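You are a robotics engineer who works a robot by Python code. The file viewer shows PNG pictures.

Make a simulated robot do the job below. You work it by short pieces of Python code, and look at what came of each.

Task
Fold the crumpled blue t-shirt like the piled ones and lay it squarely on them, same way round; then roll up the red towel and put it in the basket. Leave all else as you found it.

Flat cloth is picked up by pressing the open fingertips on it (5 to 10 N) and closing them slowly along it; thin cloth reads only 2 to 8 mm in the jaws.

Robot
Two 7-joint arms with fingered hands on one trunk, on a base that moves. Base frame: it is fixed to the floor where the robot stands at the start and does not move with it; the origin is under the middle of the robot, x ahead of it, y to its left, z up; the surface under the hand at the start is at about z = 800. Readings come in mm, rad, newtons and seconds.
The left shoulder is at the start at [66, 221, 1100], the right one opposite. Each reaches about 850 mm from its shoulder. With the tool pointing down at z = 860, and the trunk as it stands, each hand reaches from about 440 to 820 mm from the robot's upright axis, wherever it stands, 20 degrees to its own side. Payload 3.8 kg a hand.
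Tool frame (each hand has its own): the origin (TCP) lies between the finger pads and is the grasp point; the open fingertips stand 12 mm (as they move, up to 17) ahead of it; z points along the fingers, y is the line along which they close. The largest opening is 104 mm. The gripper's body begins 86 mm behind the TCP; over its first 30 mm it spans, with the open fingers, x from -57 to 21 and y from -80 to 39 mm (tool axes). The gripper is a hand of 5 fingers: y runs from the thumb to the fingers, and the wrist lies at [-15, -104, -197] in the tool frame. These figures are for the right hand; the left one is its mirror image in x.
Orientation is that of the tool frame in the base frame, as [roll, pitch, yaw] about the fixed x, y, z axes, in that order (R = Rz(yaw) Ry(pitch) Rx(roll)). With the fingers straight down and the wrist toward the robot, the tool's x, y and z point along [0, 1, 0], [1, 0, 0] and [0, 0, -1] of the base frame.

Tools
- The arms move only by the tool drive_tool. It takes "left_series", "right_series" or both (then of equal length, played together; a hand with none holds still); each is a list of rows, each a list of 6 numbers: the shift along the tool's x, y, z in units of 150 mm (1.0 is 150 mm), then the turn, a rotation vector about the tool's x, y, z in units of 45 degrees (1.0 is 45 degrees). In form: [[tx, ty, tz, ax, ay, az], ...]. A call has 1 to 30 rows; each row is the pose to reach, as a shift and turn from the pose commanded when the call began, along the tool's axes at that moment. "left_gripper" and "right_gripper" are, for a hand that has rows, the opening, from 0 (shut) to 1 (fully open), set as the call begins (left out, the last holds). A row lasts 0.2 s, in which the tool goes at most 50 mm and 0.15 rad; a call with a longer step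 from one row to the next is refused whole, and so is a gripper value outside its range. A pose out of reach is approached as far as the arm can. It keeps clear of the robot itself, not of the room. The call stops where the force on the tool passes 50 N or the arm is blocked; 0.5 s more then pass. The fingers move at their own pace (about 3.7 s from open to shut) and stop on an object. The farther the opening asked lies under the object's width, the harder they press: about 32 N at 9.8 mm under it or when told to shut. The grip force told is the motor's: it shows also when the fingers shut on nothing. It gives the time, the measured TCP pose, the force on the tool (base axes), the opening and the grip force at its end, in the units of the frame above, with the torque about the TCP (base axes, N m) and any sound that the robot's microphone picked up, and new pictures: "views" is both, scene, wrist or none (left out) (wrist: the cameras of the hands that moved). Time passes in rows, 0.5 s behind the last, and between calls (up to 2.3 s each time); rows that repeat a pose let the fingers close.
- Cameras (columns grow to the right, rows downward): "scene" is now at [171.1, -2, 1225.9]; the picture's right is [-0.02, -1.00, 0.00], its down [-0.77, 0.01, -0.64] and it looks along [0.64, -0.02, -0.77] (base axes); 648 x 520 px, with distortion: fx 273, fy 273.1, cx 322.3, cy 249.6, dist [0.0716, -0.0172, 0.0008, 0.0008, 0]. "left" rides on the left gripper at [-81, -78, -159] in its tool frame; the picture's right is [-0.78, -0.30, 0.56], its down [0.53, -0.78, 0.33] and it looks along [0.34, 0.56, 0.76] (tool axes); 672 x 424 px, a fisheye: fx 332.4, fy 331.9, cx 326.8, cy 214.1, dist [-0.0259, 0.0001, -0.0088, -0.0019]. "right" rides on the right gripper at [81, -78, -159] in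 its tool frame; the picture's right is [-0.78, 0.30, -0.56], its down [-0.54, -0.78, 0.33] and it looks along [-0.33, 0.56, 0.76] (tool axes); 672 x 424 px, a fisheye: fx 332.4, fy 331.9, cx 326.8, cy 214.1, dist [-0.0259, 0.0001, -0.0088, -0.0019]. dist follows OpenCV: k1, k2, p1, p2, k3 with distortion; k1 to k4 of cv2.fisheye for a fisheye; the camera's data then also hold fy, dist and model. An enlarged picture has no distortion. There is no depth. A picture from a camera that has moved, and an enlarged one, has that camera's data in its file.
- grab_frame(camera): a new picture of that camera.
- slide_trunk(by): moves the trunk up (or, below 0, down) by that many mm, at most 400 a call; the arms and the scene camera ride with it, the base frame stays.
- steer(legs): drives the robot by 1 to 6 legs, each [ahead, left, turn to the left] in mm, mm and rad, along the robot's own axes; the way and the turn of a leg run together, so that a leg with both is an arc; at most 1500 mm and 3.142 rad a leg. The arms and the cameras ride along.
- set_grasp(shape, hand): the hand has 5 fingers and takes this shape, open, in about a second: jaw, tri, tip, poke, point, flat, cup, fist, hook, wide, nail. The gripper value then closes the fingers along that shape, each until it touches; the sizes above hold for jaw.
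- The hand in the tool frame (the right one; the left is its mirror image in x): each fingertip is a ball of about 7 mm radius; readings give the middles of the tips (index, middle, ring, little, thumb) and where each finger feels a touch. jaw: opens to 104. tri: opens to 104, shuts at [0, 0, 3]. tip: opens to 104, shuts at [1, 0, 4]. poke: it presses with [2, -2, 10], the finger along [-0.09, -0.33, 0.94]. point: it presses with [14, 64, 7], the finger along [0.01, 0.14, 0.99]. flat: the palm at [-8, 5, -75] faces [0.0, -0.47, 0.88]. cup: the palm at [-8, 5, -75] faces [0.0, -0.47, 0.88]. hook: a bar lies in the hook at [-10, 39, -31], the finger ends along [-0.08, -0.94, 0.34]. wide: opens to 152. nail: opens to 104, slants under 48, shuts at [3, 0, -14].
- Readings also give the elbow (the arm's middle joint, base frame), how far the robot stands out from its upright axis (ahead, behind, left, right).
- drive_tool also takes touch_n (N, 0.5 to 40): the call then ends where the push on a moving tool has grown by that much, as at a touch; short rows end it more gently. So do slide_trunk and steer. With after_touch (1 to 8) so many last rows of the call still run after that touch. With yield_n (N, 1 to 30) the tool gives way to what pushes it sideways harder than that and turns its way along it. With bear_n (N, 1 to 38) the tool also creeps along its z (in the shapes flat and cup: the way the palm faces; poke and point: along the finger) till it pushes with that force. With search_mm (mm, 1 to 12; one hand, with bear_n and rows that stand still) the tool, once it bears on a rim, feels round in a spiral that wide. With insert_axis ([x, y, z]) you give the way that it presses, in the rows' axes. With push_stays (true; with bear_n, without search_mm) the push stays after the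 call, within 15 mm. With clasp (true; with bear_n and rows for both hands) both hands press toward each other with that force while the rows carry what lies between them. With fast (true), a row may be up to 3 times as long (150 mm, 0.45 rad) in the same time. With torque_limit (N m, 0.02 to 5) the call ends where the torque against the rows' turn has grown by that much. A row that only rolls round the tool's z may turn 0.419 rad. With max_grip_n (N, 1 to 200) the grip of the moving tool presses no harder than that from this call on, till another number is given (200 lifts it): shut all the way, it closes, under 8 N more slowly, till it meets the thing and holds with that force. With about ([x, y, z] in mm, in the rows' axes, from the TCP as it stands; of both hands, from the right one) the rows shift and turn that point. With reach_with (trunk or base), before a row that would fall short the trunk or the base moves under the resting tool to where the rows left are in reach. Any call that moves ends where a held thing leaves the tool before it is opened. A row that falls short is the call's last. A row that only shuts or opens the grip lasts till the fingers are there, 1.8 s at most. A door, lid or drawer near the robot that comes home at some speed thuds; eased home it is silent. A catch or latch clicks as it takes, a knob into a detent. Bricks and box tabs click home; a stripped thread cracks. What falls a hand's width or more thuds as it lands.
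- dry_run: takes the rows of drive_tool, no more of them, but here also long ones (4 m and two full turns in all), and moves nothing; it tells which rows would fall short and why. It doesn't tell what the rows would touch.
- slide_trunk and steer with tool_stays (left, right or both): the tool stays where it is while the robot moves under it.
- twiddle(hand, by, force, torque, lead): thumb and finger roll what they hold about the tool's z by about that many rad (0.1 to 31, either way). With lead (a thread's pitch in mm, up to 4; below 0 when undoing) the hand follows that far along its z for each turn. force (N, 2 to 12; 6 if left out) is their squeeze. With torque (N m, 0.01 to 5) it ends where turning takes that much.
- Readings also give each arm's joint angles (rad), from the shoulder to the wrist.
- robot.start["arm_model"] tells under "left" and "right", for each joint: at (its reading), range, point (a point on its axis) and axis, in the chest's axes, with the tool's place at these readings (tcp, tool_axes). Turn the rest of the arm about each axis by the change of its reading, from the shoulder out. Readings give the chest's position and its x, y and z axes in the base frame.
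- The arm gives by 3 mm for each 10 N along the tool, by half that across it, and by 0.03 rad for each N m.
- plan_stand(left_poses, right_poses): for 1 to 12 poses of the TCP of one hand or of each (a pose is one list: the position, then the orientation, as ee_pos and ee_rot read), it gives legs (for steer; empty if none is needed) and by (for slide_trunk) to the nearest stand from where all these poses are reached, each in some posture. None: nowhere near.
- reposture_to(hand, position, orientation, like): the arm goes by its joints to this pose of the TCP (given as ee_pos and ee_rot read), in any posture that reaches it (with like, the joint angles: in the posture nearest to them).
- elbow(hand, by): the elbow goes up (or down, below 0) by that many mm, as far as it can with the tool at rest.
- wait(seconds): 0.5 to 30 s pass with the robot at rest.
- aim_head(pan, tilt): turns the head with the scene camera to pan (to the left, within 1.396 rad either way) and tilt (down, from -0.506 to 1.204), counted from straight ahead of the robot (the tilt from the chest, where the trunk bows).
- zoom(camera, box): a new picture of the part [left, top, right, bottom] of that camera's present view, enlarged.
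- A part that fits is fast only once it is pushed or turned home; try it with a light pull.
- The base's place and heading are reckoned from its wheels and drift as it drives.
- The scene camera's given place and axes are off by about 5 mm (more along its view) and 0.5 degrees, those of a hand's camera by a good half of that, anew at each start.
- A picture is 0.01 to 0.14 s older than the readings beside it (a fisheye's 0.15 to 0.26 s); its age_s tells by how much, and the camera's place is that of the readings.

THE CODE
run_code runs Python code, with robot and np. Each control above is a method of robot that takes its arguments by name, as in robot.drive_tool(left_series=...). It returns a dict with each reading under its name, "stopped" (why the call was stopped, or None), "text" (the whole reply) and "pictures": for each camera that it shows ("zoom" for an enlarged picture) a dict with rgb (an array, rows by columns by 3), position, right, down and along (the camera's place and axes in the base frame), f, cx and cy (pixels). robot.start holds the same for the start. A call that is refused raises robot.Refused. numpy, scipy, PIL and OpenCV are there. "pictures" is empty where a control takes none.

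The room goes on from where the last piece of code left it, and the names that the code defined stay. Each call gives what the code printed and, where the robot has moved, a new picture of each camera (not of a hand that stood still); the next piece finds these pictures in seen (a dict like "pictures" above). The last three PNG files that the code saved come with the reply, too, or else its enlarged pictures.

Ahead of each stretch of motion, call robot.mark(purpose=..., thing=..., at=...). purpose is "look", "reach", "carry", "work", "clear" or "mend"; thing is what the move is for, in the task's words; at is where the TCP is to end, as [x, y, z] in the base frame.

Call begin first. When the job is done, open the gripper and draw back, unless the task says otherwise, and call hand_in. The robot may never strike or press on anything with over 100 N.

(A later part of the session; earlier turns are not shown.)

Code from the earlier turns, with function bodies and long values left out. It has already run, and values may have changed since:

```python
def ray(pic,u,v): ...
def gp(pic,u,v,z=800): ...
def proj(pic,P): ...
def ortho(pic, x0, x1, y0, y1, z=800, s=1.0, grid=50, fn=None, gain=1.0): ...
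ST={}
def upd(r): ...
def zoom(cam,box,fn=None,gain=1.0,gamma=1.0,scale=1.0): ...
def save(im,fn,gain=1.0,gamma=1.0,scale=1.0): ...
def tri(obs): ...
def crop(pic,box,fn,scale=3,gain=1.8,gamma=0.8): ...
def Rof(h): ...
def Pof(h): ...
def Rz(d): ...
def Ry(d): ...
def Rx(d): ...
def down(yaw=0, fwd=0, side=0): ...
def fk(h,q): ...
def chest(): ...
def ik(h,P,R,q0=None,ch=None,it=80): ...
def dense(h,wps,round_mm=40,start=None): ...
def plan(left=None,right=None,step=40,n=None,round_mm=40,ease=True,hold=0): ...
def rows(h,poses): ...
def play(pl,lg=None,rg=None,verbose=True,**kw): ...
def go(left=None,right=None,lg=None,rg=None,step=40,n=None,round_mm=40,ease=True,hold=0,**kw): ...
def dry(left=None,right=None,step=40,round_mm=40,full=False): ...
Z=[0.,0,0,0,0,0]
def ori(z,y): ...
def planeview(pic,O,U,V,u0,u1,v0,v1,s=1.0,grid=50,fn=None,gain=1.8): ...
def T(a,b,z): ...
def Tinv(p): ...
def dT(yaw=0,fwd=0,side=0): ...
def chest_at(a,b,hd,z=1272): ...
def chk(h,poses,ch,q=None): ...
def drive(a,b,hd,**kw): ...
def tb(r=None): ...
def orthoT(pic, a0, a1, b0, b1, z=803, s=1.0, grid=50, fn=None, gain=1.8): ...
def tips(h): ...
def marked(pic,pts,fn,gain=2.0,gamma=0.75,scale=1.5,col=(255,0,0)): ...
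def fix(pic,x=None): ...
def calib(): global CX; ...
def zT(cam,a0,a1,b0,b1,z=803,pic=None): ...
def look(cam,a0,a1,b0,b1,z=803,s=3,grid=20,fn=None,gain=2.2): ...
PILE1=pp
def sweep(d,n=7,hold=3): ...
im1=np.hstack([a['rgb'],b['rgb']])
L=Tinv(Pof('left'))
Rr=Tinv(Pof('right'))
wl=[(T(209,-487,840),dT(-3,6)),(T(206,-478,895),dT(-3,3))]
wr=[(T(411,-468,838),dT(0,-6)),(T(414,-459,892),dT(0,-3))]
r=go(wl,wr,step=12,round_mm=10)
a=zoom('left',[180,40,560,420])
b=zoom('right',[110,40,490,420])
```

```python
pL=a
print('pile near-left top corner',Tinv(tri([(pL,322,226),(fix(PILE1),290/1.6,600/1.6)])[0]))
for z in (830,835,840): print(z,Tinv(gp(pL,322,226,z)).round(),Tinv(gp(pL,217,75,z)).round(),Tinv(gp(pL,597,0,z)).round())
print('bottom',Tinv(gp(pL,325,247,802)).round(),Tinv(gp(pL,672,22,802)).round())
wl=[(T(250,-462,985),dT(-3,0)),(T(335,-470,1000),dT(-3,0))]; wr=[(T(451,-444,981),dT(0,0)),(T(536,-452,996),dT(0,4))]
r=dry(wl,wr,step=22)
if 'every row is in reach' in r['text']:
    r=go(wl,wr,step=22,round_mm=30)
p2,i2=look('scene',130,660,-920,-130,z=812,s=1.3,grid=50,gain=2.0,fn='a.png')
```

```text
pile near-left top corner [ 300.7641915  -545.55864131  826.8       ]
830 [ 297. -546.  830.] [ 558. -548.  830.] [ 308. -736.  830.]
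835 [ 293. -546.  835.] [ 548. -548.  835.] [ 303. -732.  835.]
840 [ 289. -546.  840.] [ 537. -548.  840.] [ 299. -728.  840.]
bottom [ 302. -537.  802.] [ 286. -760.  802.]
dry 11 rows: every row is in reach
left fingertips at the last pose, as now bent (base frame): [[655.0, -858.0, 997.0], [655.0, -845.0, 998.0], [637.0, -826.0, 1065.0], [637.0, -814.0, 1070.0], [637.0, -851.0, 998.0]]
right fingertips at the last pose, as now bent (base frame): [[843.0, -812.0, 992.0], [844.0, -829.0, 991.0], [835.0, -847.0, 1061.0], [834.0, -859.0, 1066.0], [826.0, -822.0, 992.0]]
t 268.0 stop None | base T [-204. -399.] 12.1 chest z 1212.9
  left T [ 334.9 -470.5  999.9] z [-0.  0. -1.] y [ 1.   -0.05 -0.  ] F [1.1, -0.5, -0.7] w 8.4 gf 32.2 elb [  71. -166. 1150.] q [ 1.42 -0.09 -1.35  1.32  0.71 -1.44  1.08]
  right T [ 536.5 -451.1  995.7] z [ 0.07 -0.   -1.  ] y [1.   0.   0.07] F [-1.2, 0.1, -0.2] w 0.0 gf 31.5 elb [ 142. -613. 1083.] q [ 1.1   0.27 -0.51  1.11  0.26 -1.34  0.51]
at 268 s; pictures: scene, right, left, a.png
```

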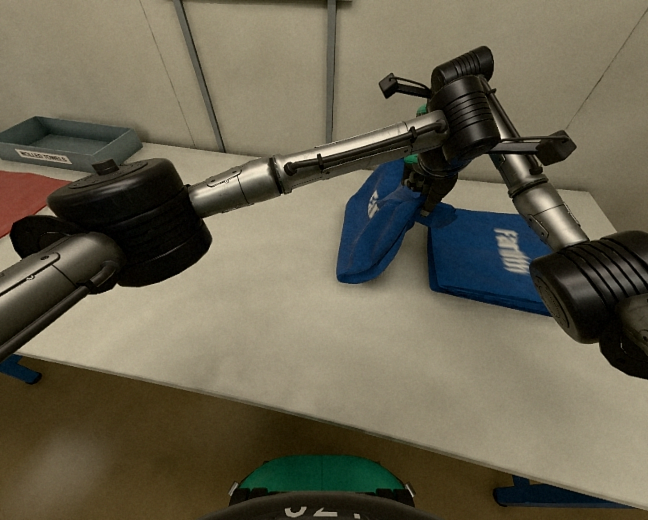

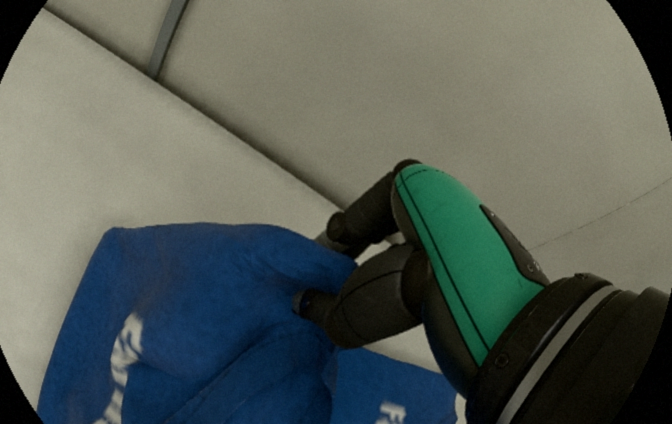

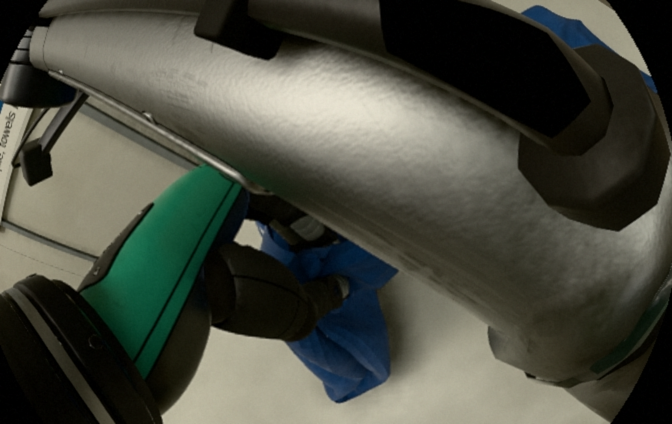

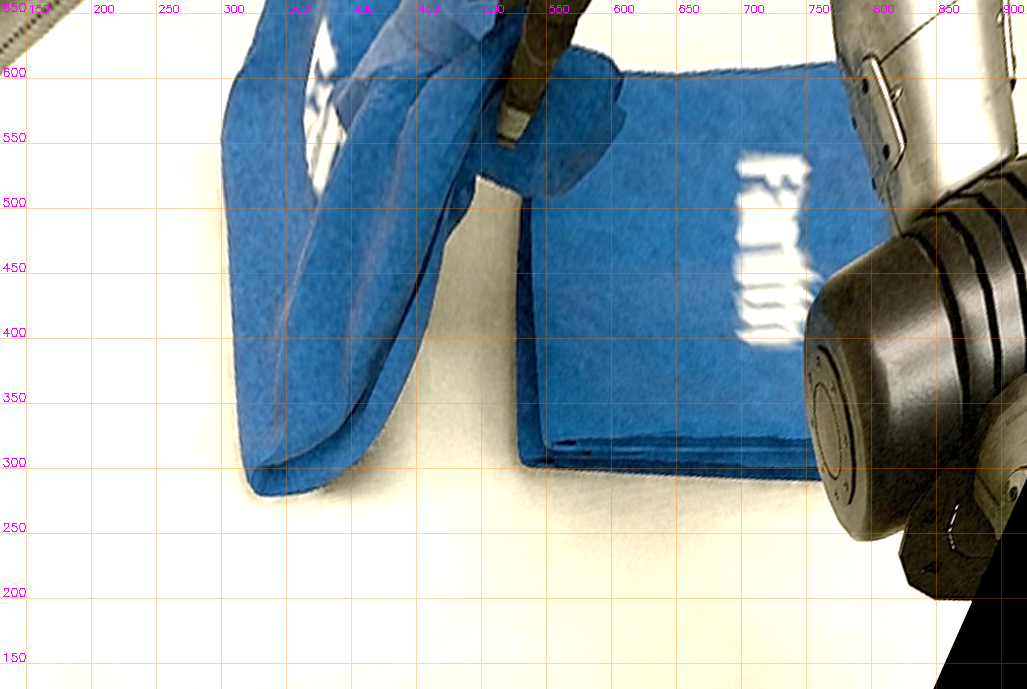

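```python
def segd(p,a,b):
    t=np.clip((p-a)@(b-a)/((b-a)@(b-a)),0,1); return np.linalg.norm(p-a-t*(b-a))
def clear(pl_,Rl,pr_,Rr_,ch=None):
    ql,_,_,L=ik('left',pl_,Rl,None,ch); qr,_,_,Rp=ik('right',pr_,Rr_,None,ch)
    cl=pl_+Rl@np.array([-81,-78,-159.]); cr=pr_+Rr_@np.array([81,-78,-159.])
    return dict(lcam_rfore=round(segd(cl,Rp[4],Rp[5])),lwrist_rfore=round(segd(L[5],Rp[4],Rp[5])),rcam_lfore=round(segd(cr,L[4],L[5])),lcam_relb=round(np.linalg.norm(cl-Rp[3])))
print(clear(Pof('left'),Rof('left'),Pof('right'),Rof('right')))
wl=[(T(338,-505,940),dT(-25,0))]; wr=[(T(538,-487,937),dT(14,4))]
print(clear(*wl[0],*wr[0]))
ch=chest_at(-204,-670,12.1,1213)
print(clear(T(338,-822,860),dT(-25,0),T(538,-804,858),dT(14,4),ch))
chk('left',[(T(338,-822,860),dT(-25,0))],ch); chk('right',[(T(538,-804,858),dT(14,4))],ch)
r=dry(wl,wr,step=20)
if 'every row is in reach' in r['text']:
    r=go(wl,wr,step=20)
```

```text
{'lcam_rfore': 48, 'lwrist_rfore': 130, 'rcam_lfore': 235, 'lcam_relb': 150}
{'lcam_rfore': 70, 'lwrist_rfore': 155, 'rcam_lfore': 189, 'lcam_relb': 152}
{'lcam_rfore': 49, 'lwrist_rfore': 138, 'rcam_lfore': 189, 'lcam_relb': 145}
  l [ 338. -822.  860.] [ 1.24 -0.29 -1.5   0.92  0.73 -0.95  0.72] err 0 0.0 elb [  53. -504. 1101.] wr [ 250. -764. 1057.]
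  r [ 538. -804.  858.] [ 0.89  0.42 -0.45  1.01  0.54 -0.96  0.11] err 0 0.0 elb [ 111. -938. 1039.] wr [ 427. -847. 1048.]
dry 9 rows: every row is in reach
left fingertips at the last pose, as now bent (base frame): [[657.0, -897.0, 937.0], [662.0, -885.0, 938.0], [652.0, -860.0, 1005.0], [656.0, -849.0, 1010.0], [643.0, -883.0, 938.0]]
right fingertips at the last pose, as now bent (base frame): [[846.0, -848.0, 934.0], [850.0, -864.0, 933.0], [845.0, -884.0, 1002.0], [847.0, -896.0, 1007.0], [830.0, -862.0, 933.0]]
t 270.6 stop None | base T [-204. -399.] 12.1 chest z 1213.5
  left T [ 338.7 -504.3  939.6] z [ 0.  0. -1.] y [ 0.9  -0.43 -0.  ] F [1.5, -0.3, -0.3] w 8.4 gf 32.4 elb [  70. -171. 1143.] q [ 1.4  -0.1  -1.49  1.2   0.88 -1.07  0.75]
  right T [ 538.1 -486.9  937.9] z [ 0.07  0.02 -1.  ] y [0.97 0.24 0.07] F [-1.7, 0.0, -0.4] w 0.0 gf 31.5 elb [ 126. -647. 1060.] q [ 0.98  0.37 -0.46  1.09  0.48 -1.14  0.19]
at 271 s; pictures: scene, right, left
```

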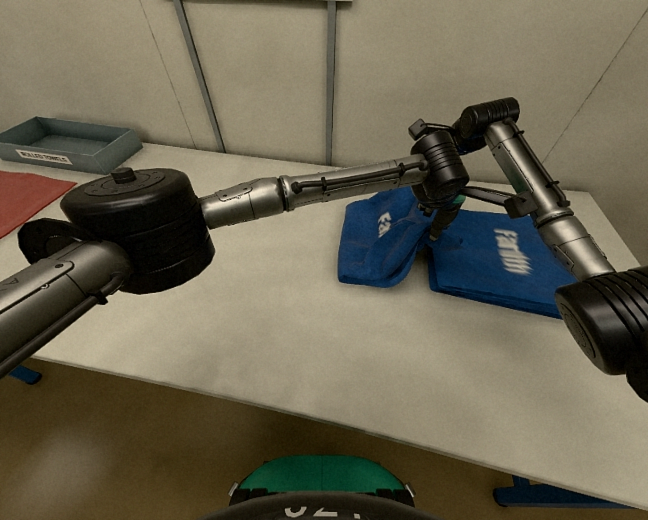

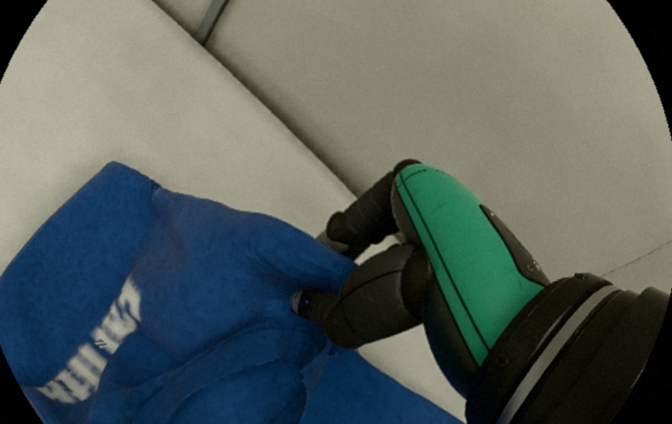

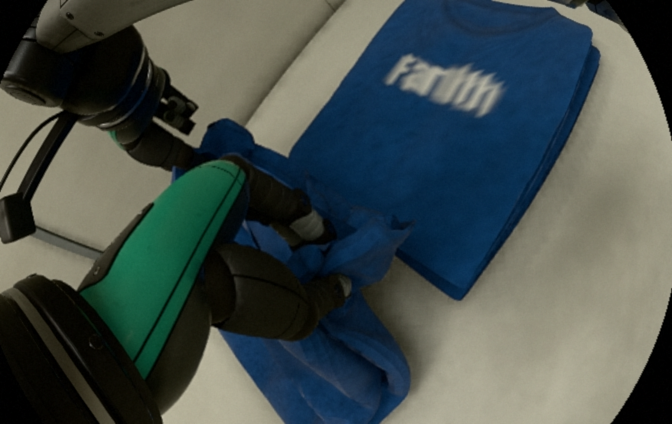

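```python
pic,o=look('scene',100,750,-1000,-150,z=815,s=1.2,fn='o1.png')
save(pic,'s1.png') if False else None
from PIL import Image
Image.fromarray(pic['rgb']).resize((1296,1040)).save('s1.png')
print(Tinv(Pof('left')),Tinv(Pof('right')))
print(ST.keys())
```

```text
[ 338.69065958 -504.28112904  939.6       ] [ 538.14667303 -486.91942692  937.9       ]
dict_keys(['stopped', 'time', 'left_ee_pos', 'left_ee_rot', 'left_contact_force', 'left_moment', 'left_grip_width', 'left_gripper_force', 'left_shape', 'left_fingertips', 'left_joint angles', 'left_elbow', 'right_ee_pos', 'right_ee_rot', 'right_contact_force', 'right_moment', 'right_grip_width', 'right_gripper_force', 'right_shape', 'right_fingertips', 'right_joint angles', 'right_elbow', 'trunk travel left (down, up)', 'robot x, y, heading', 'stands out', 'chest position', 'chest axes', 'head pan, tilt', "right joints allow a turn about the tool's z of", 'stopped in row 9 (right hand)', 'left_mean force', 'right_mean force', 'right_touch', 'stopped in row 6 (right hand)', "left joints allow a turn about the tool's z of", 'stops so far', 'stopped in leg 1', 'left_touch', 'stopped in row 4 (left hand)'])
at 271 s; pictures: o1.png, s1.png
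```

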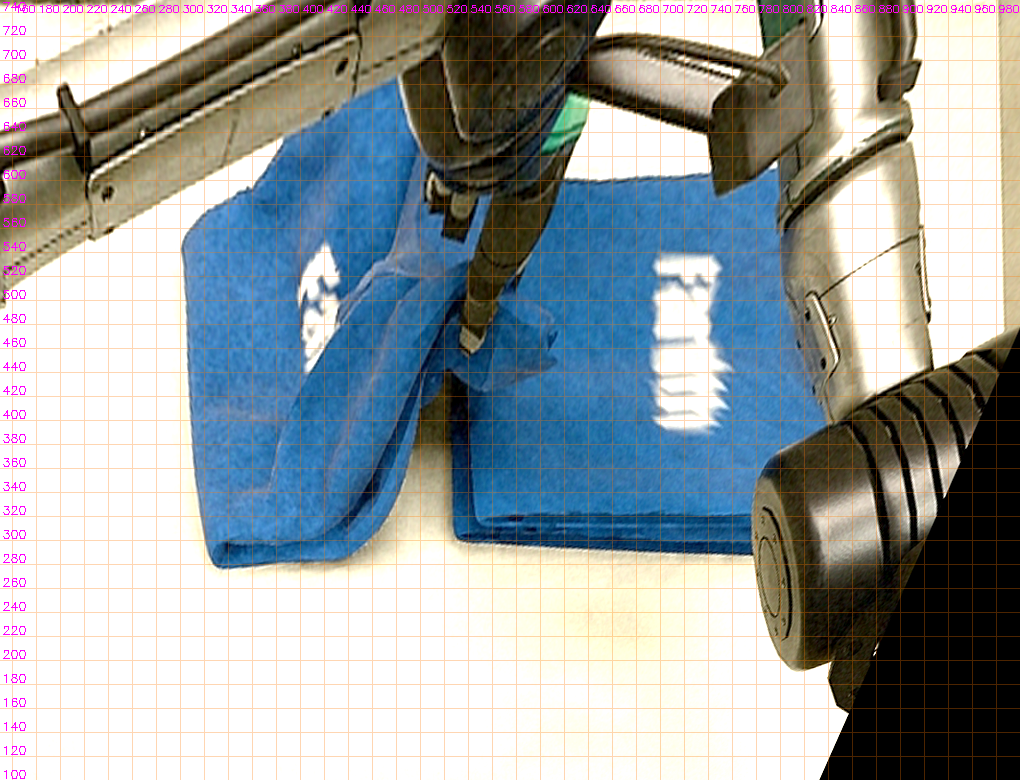

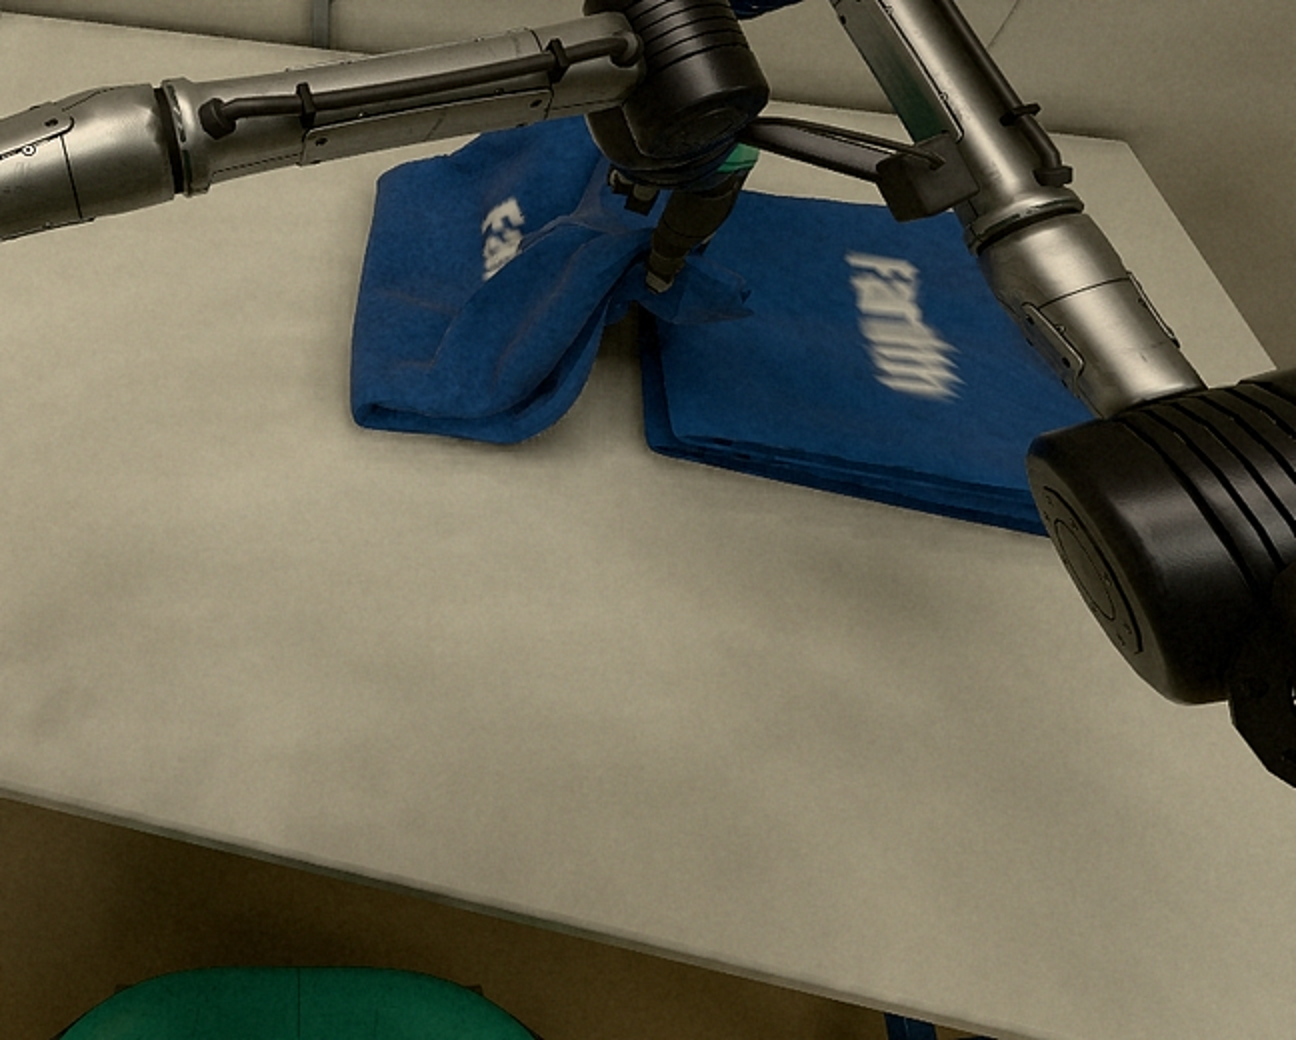

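```python
for h in ['left','right']:
    p=robot.grab_frame(camera=h)['pictures'][h]
    im=(255*np.clip(p['rgb']/255*1.5,0,1)**0.8).astype(np.uint8)
    Image.fromarray(im).resize((1344,848)).save(h+'.png')
for k in ['left_ee_pos','left_ee_rot','right_ee_pos','right_ee_rot','left_elbow','right_elbow','robot x, y, heading','chest position','stands out','left_contact_force','right_contact_force','left_grip_width','right_grip_width']:
    print(k,ST[k])
print(clear(Pof('left'),Rof('left'),Pof('right'),Rof('right')))
print(Tinv(np.array(ST['left_elbow'])),Tinv(np.array(ST['right_elbow'])))
```

```text
left_ee_pos [647.9, -884.9, 939.6]
left_ee_rot [-3.141, -0.002, 1.186]
right_ee_pos [846.1, -856.6, 937.9]
right_ee_rot [3.069, -0.002, 1.864]
left_elbow [361.0, -567.0, 1143.0]
right_elbow [443.0, -1039.0, 1060.1]
robot x, y, heading [100.6, -809.9, 0.267]
chest position [96.0, -807.9, 1213.5]
stands out [740.0, 370.0, 330.0, 390.0]
left_contact_force [1.5, -0.3, -0.3]
right_contact_force [-1.7, 0.0, -0.4]
left_grip_width 8.4
right_grip_width 0.0
{'lcam_rfore': 69, 'lwrist_rfore': 154, 'rcam_lfore': 188, 'lcam_relb': 153}
[  69.70017269 -171.09028589 1143.        ] [ 125.62926514 -646.88429239 1060.1       ]
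at 271 s; pictures: left.png, right.png
```

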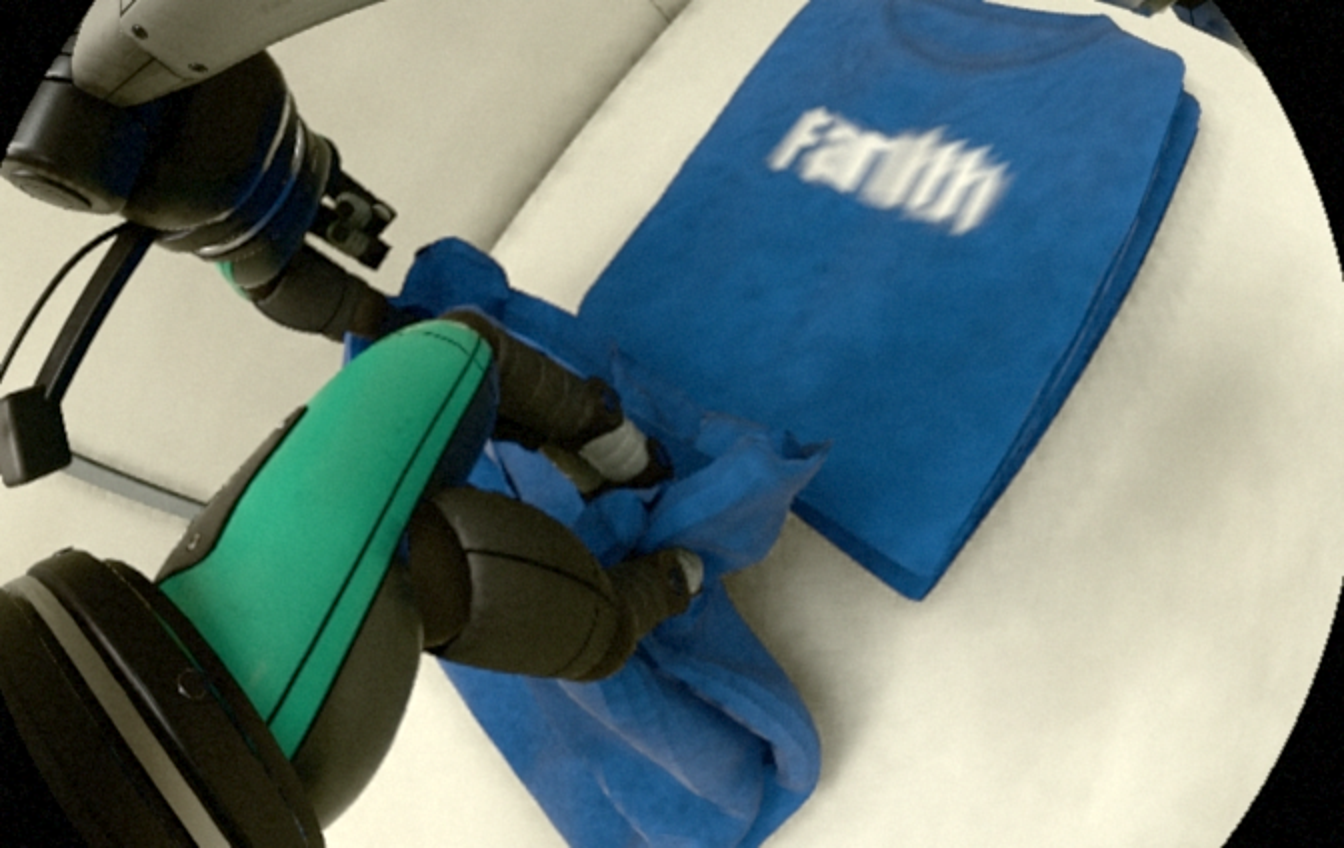

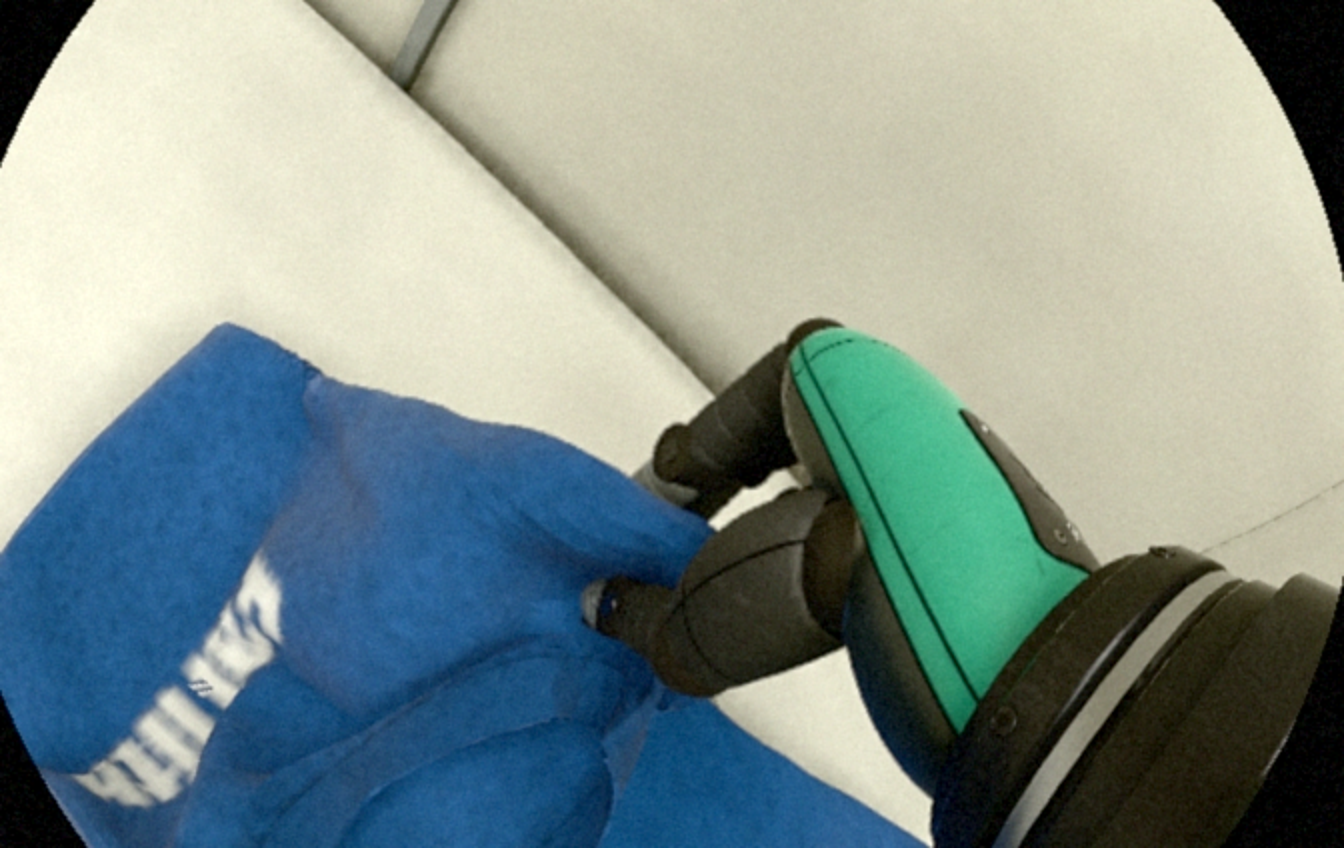

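```python
Rl,Rr=Rof('left'),Rof('right')
for bb in [-644,-670,-700,-720]:
    ch=chest_at(-204,bb,12,1213)
    print(bb, clear(T(338,-822,855),Rl,T(536,-804,853),Rr,ch), clear(T(338,-750,939),Rl,T(536,-733,938),Rr,ch))
```

```text
-644 {'lcam_rfore': 40, 'lwrist_rfore': 132, 'rcam_lfore': 188, 'lcam_relb': 144} {'lcam_rfore': 71, 'lwrist_rfore': 155, 'rcam_lfore': 187, 'lcam_relb': 155}
-670 {'lcam_rfore': 48, 'lwrist_rfore': 136, 'rcam_lfore': 187, 'lcam_relb': 147} {'lcam_rfore': 76, 'lwrist_rfore': 159, 'rcam_lfore': 187, 'lcam_relb': 160}
-700 {'lcam_rfore': 56, 'lwrist_rfore': 142, 'rcam_lfore': 187, 'lcam_relb': 151} {'lcam_rfore': 82, 'lwrist_rfore': 162, 'rcam_lfore': 187, 'lcam_relb': 164}
-720 {'lcam_rfore': 61, 'lwrist_rfore': 145, 'rcam_lfore': 187, 'lcam_relb': 154} {'lcam_rfore': 85, 'lwrist_rfore': 164, 'rcam_lfore': 187, 'lcam_relb': 167}
at 271 s; pictures: none, as the robot has not moved
```

```python
robot.mark(purpose='carry',thing='blue t-shirt',at=T(338,-734,939).tolist())
r=drive(-204,-470,12,tool_stays='both')
if not r['stopped']:
    r=drive(-204,-695,12)
pic,o=look('scene',200,650,-1000,-350,z=835,s=1.8,fn='o1.png')
Image.fromarray(pic['rgb']).resize((1296,1040)).save('s1.png')
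print(clear(Pof('left'),Rof('left'),Pof('right'),Rof('right')))
```

```text
t 273.1 stop None | base T [-204. -467.] 12.3 chest z 1212.4
  left T [ 338.4 -504.1  940. ] z [-0.  0. -1.] y [ 0.9  -0.43 -0.  ] F [1.0, -0.3, -0.3] w 8.4 gf 31.8 elb [  61. -177. 1141.] q [ 1.41  0.13 -1.48  1.4   0.92 -1.06  0.71]
  right T [ 537.9 -486.5  936.9] z [ 0.07  0.02 -1.  ] y [0.97 0.24 0.07] F [-1.5, -0.2, -0.1] w 0.0 gf 32.2 elb [ 134. -672. 1071.] q [ 1.06  0.22 -0.52  0.98  0.38 -1.13  0.28]
t 275.9 stop None | base T [-204. -693.] 11.7 chest z 1212.6
  left T [ 337.4 -736.9  940.1] z [ 0.  0. -1.] y [ 0.9  -0.43 -0.  ] F [1.2, 0.2, -0.5] w 8.4 gf 32.0 elb [  63. -406. 1142.] q [ 1.41  0.13 -1.48  1.4   0.92 -1.06  0.71]
  right T [ 536.7 -720.1  937.3] z [ 0.07  0.02 -1.  ] y [0.97 0.23 0.07] F [-1.1, -0.2, -0.3] w 0.0 gf 31.9 elb [ 132. -901. 1071.] q [ 1.06  0.22 -0.52  0.98  0.38 -1.13  0.28]
{'lcam_rfore': 82, 'lwrist_rfore': 162, 'rcam_lfore': 188, 'lcam_relb': 163}
at 276 s; pictures: scene, right, left, o1.png, s1.png
```

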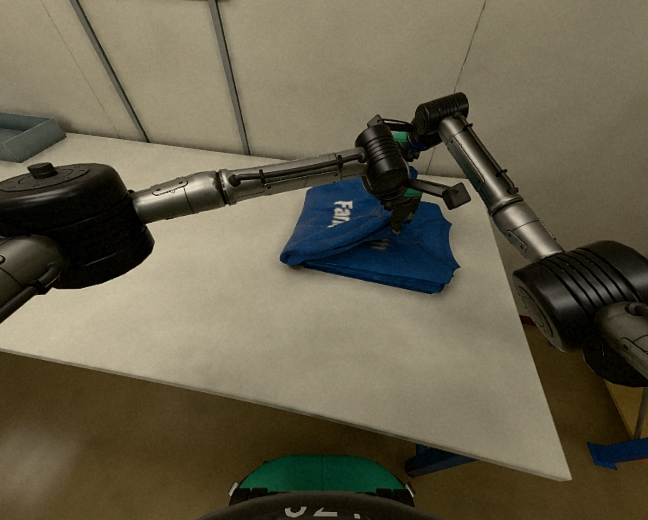

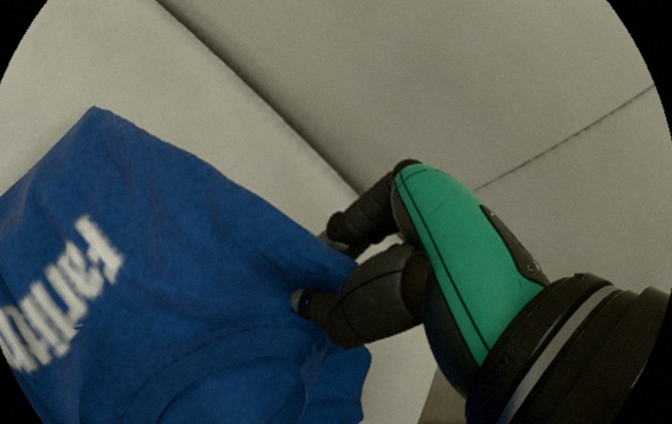

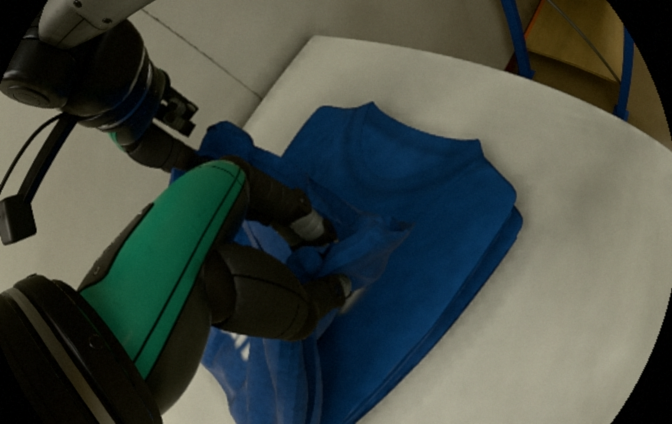

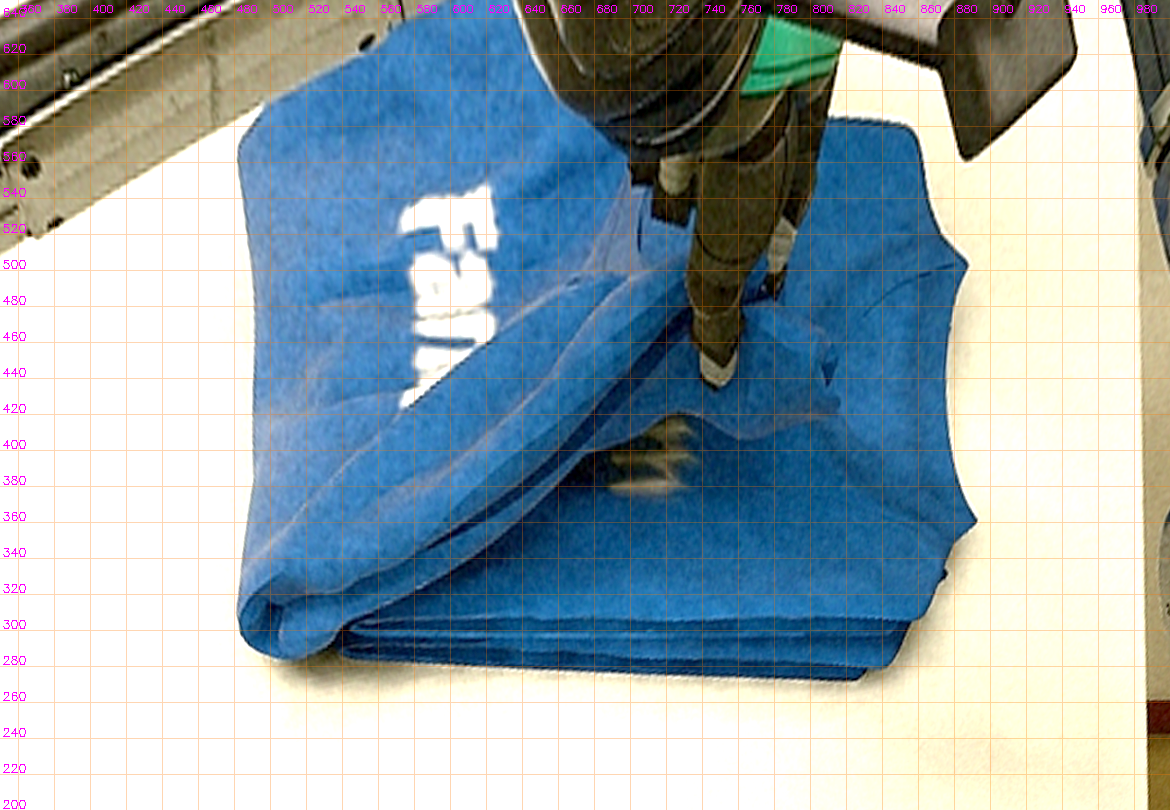

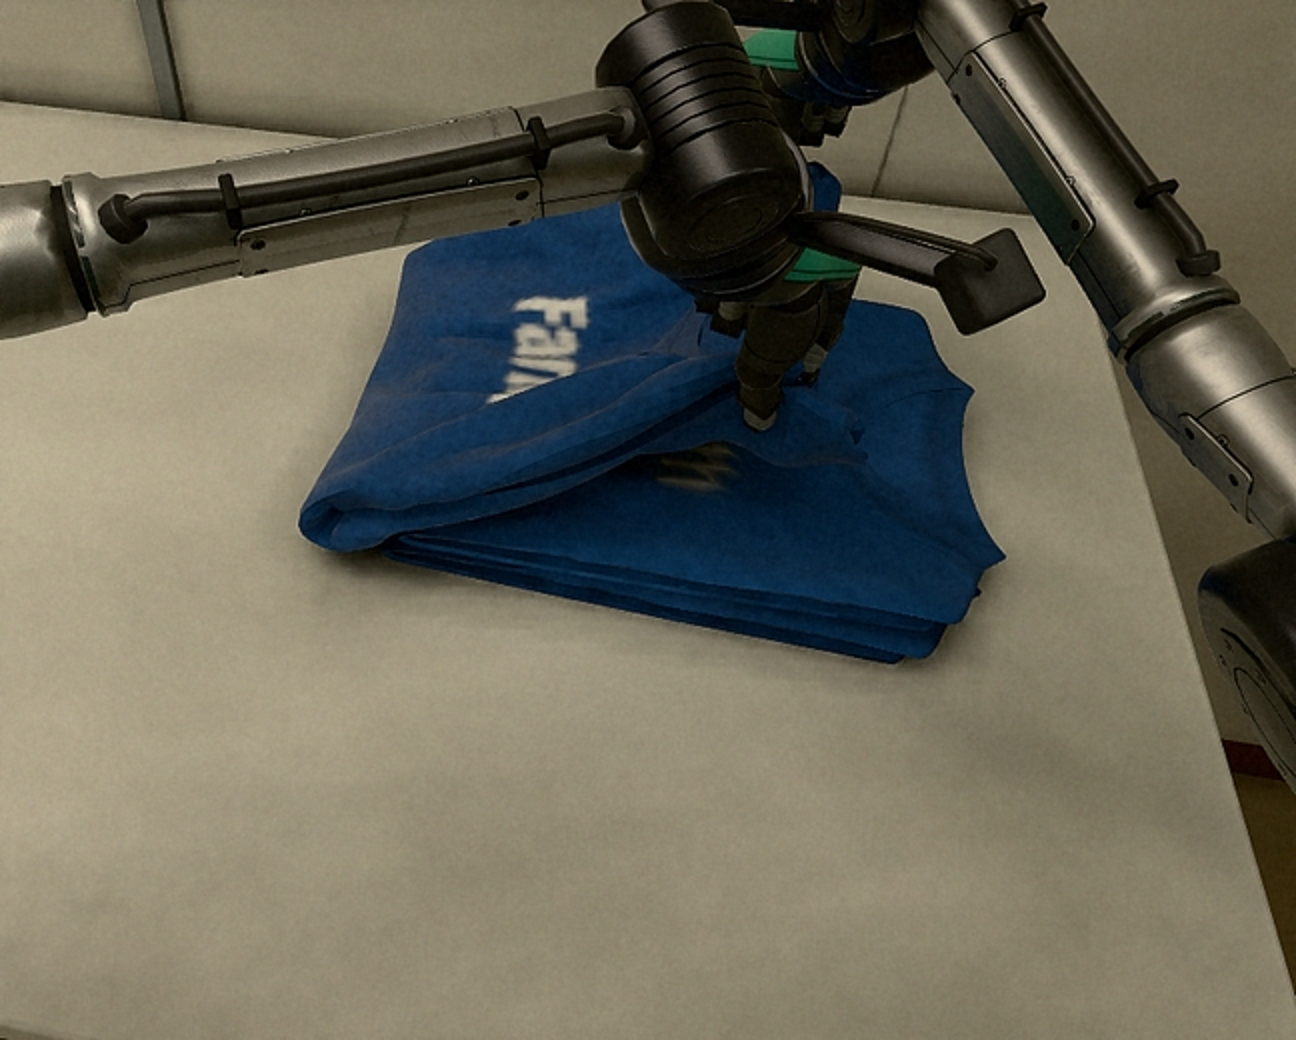

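```python
print(ST['time'],Tinv(Pof('left')),Tinv(Pof('right')))
robot.mark(purpose='carry',thing='blue t-shirt',at=T(343,-806,888).tolist())
r=go(left=[(T(343,-775,925),None),(T(344,-806,888),dT(-28,0))],right=[(T(541,-758,923),None),(T(542,-788,886),None)],step=18)
tb(r)
pic,o=look('scene',220,640,-950,-430,z=840,s=2.2,fn='o1.png')
Image.fromarray(pic['rgb']).resize((1296,1040)).save('s1.png')
print(clear(Pof('left'),Rof('left'),Pof('right'),Rof('right')))
```

```text
275.9 [ 337.40321073 -736.86204502  940.1       ] [ 536.72639202 -720.09393839  937.3       ]
t 278.0 stop None | base T [-204. -693.] 11.7 chest z 1212.4
  left T [ 344.1 -804.1  888.2] z [-0.  0. -1.] y [ 0.88 -0.47 -0.  ] F [1.3, 0.2, -0.2] w 5.3 gf 32.1 elb [  64. -478. 1119.] q [ 1.32 -0.12 -1.53  1.1   0.87 -0.96  0.66]
  right T [ 542.1 -786.4  885.7] z [ 0.07  0.02 -1.  ] y [0.97 0.23 0.07] F [-1.6, 0.4, 0.1] w 0.0 gf 31.8 elb [ 120. -935. 1051.] q [ 0.96  0.32 -0.46  0.96  0.46 -1.01  0.16]
t 278.0 stop None | base T [-204. -693.] 11.7 chest z 1212.4
  left T [ 344.1 -804.1  888.2] z [-0.  0. -1.] y [ 0.88 -0.47 -0.  ] F [1.3, 0.2, -0.2] w 5.3 gf 32.1 elb [  64. -478. 1119.] q [ 1.32 -0.12 -1.53  1.1   0.87 -0.96  0.66]
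  right T [ 542.1 -786.4  885.7] z [ 0.07  0.02 -1.  ] y [0.97 0.23 0.07] F [-1.6, 0.4, 0.1] w 0.0 gf 31.8 elb [ 120. -935. 1051.] q [ 0.96  0.32 -0.46  0.96  0.46 -1.01  0.16]
{'lcam_rfore': 62, 'lwrist_rfore': 147, 'rcam_lfore': 184, 'lcam_relb': 151}
at 278 s; pictures: scene, right, left, o1.png, s1.png
```

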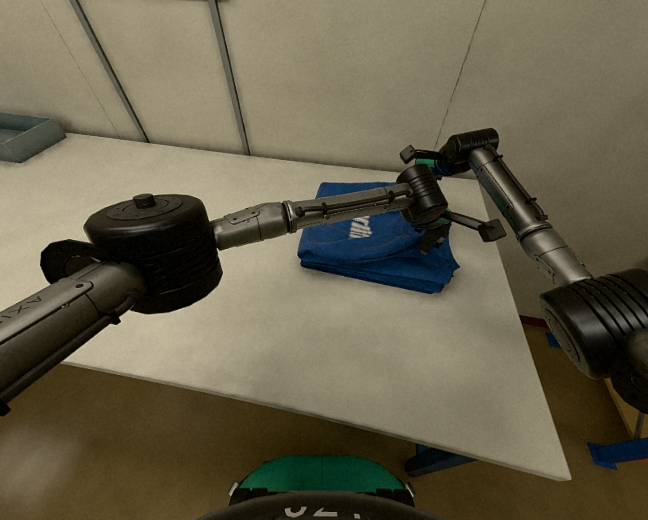

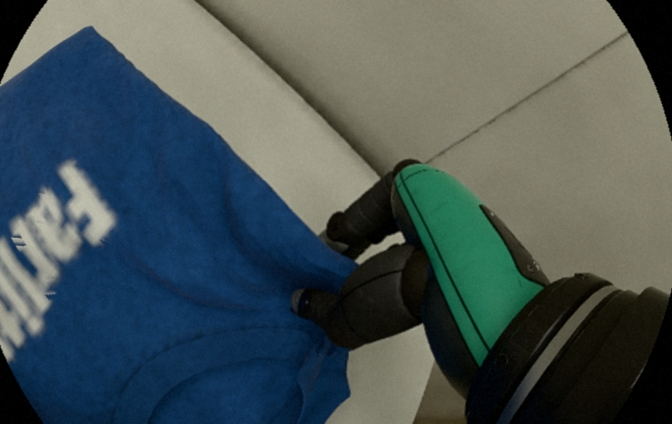

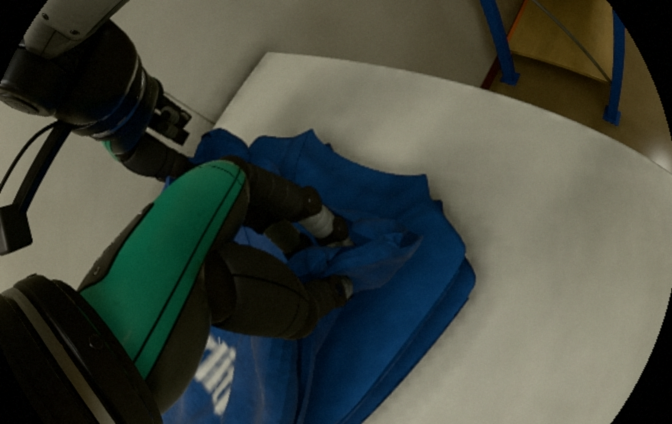

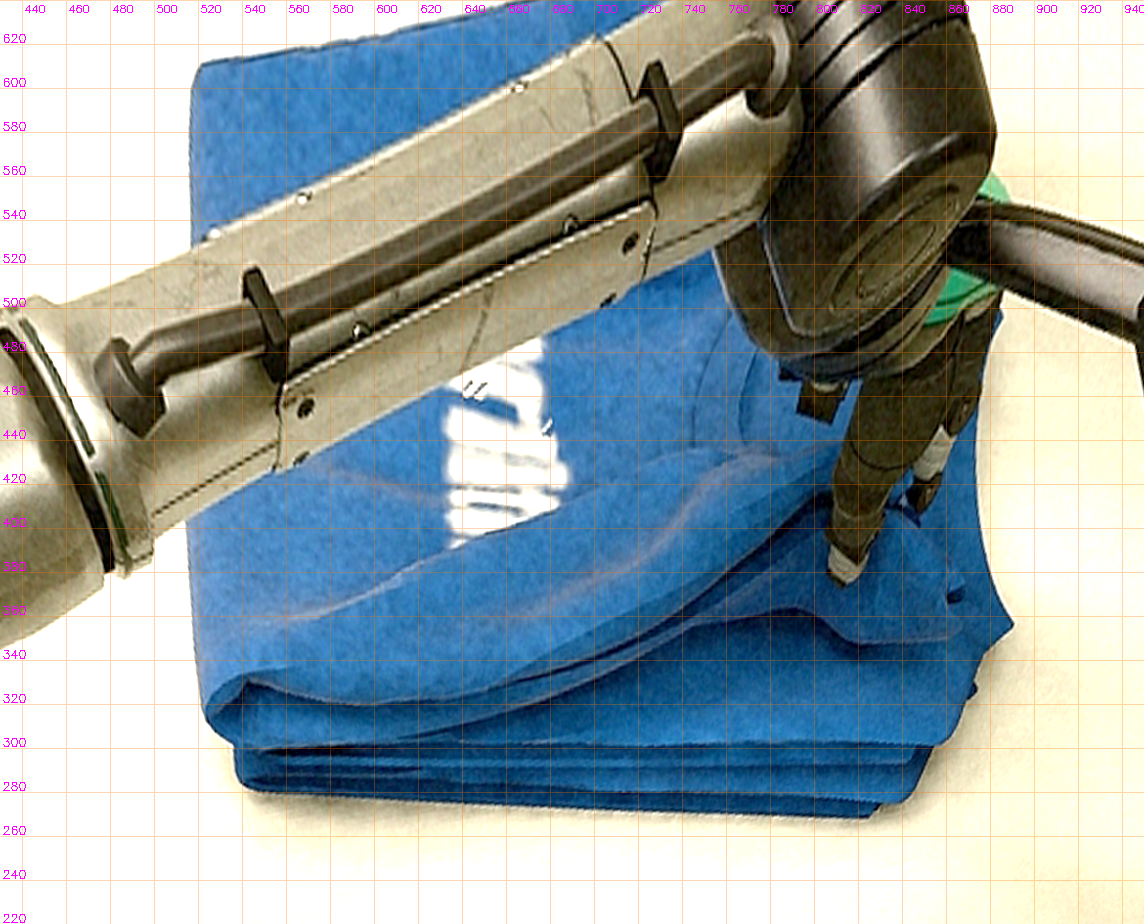

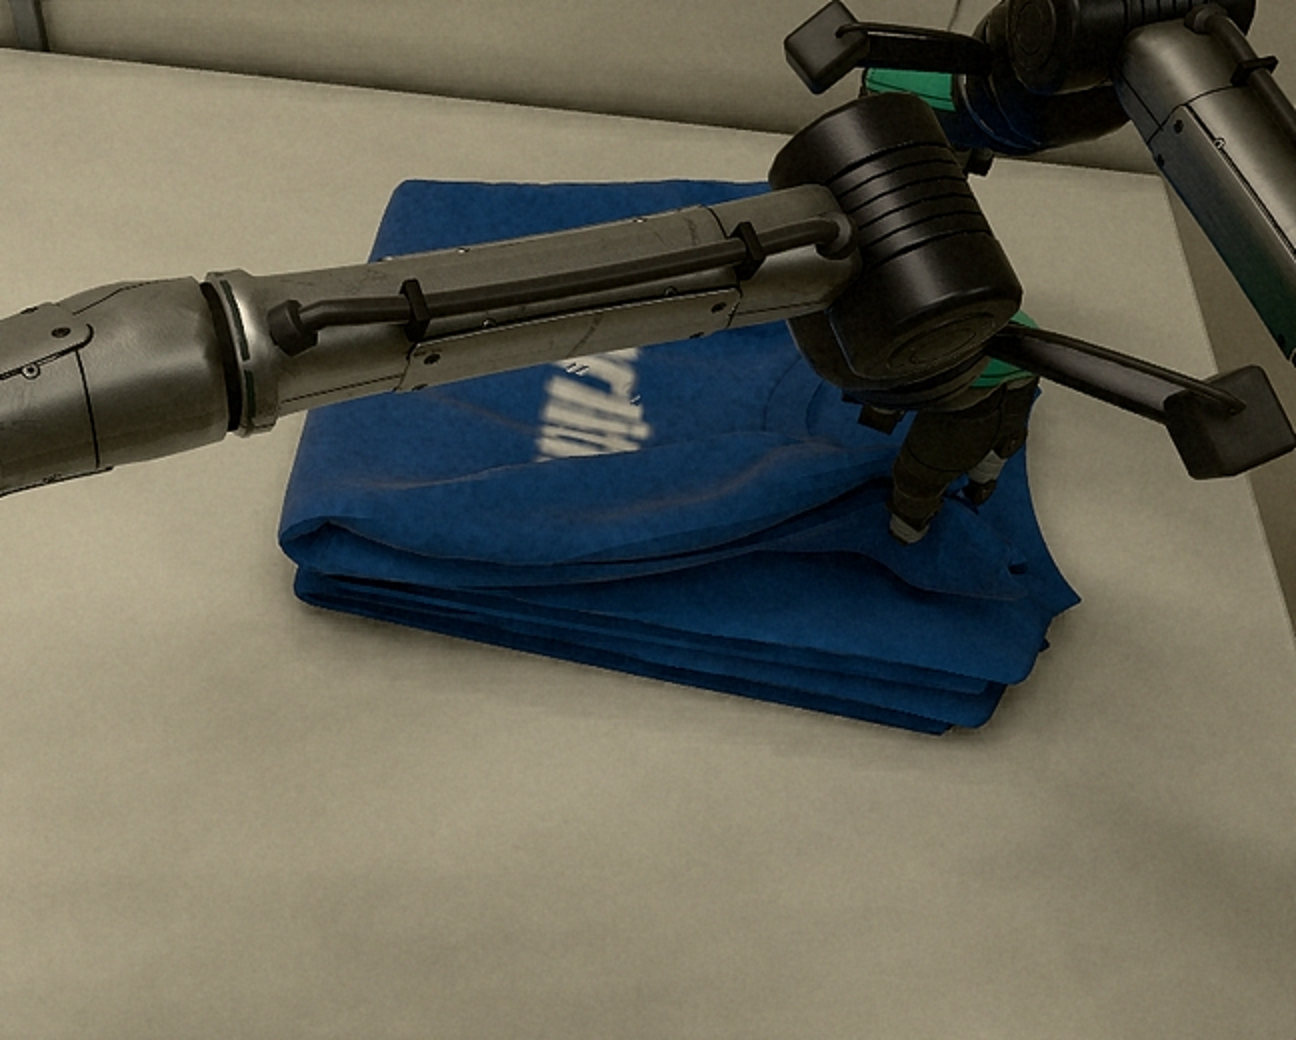

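```python
robot.mark(purpose='carry',thing='blue t-shirt',at=T(342,-812,851).tolist())
r=go(left=[(T(343,-811,870),None),(T(342,-813,851),dT(-30,0))],right=[(T(541,-793,868),None),(T(541,-795,850),None)],step=10,touch_n=5,verbose=False)
tb(r)
pic,o=look('scene',220,640,-950,-430,z=845,s=2.2,fn='o1.png')
Image.fromarray(pic['rgb']).resize((1296,1040)).save('s1.png')
print(clear(Pof('left'),Rof('left'),Pof('right'),Rof('right')))
```

```text
t 280.2 stop stopped in row 6 (left hand): the force on the tool changed by as much as was asked; the commanded pose now lies on the row's line, as far along as the tool got | base T [-204. -693.] 11.7 chest z 1212.5
  left T [ 342.3 -813.   861.6] z [ 0.   -0.01 -1.  ] y [ 0.87 -0.49  0.01] F [0.6, 1.0, 2.9] w 7.2 gf 32.1 elb [  59. -490. 1106.] q [ 1.28 -0.16 -1.54  1.03  0.84 -0.9   0.64]
  right T [ 540.8 -794.   860.4] z [ 0.07  0.02 -1.  ] y [0.97 0.23 0.07] F [-0.5, 0.5, 2.4] w 0.0 gf 32.3 elb [ 116. -936. 1045.] q [ 0.94  0.32 -0.46  0.92  0.46 -0.95  0.14]
{'lcam_rfore': 61, 'lwrist_rfore': 144, 'rcam_lfore': 183, 'lcam_relb': 152}
at 282 s; pictures: scene, right, left, o1.png, s1.png
```

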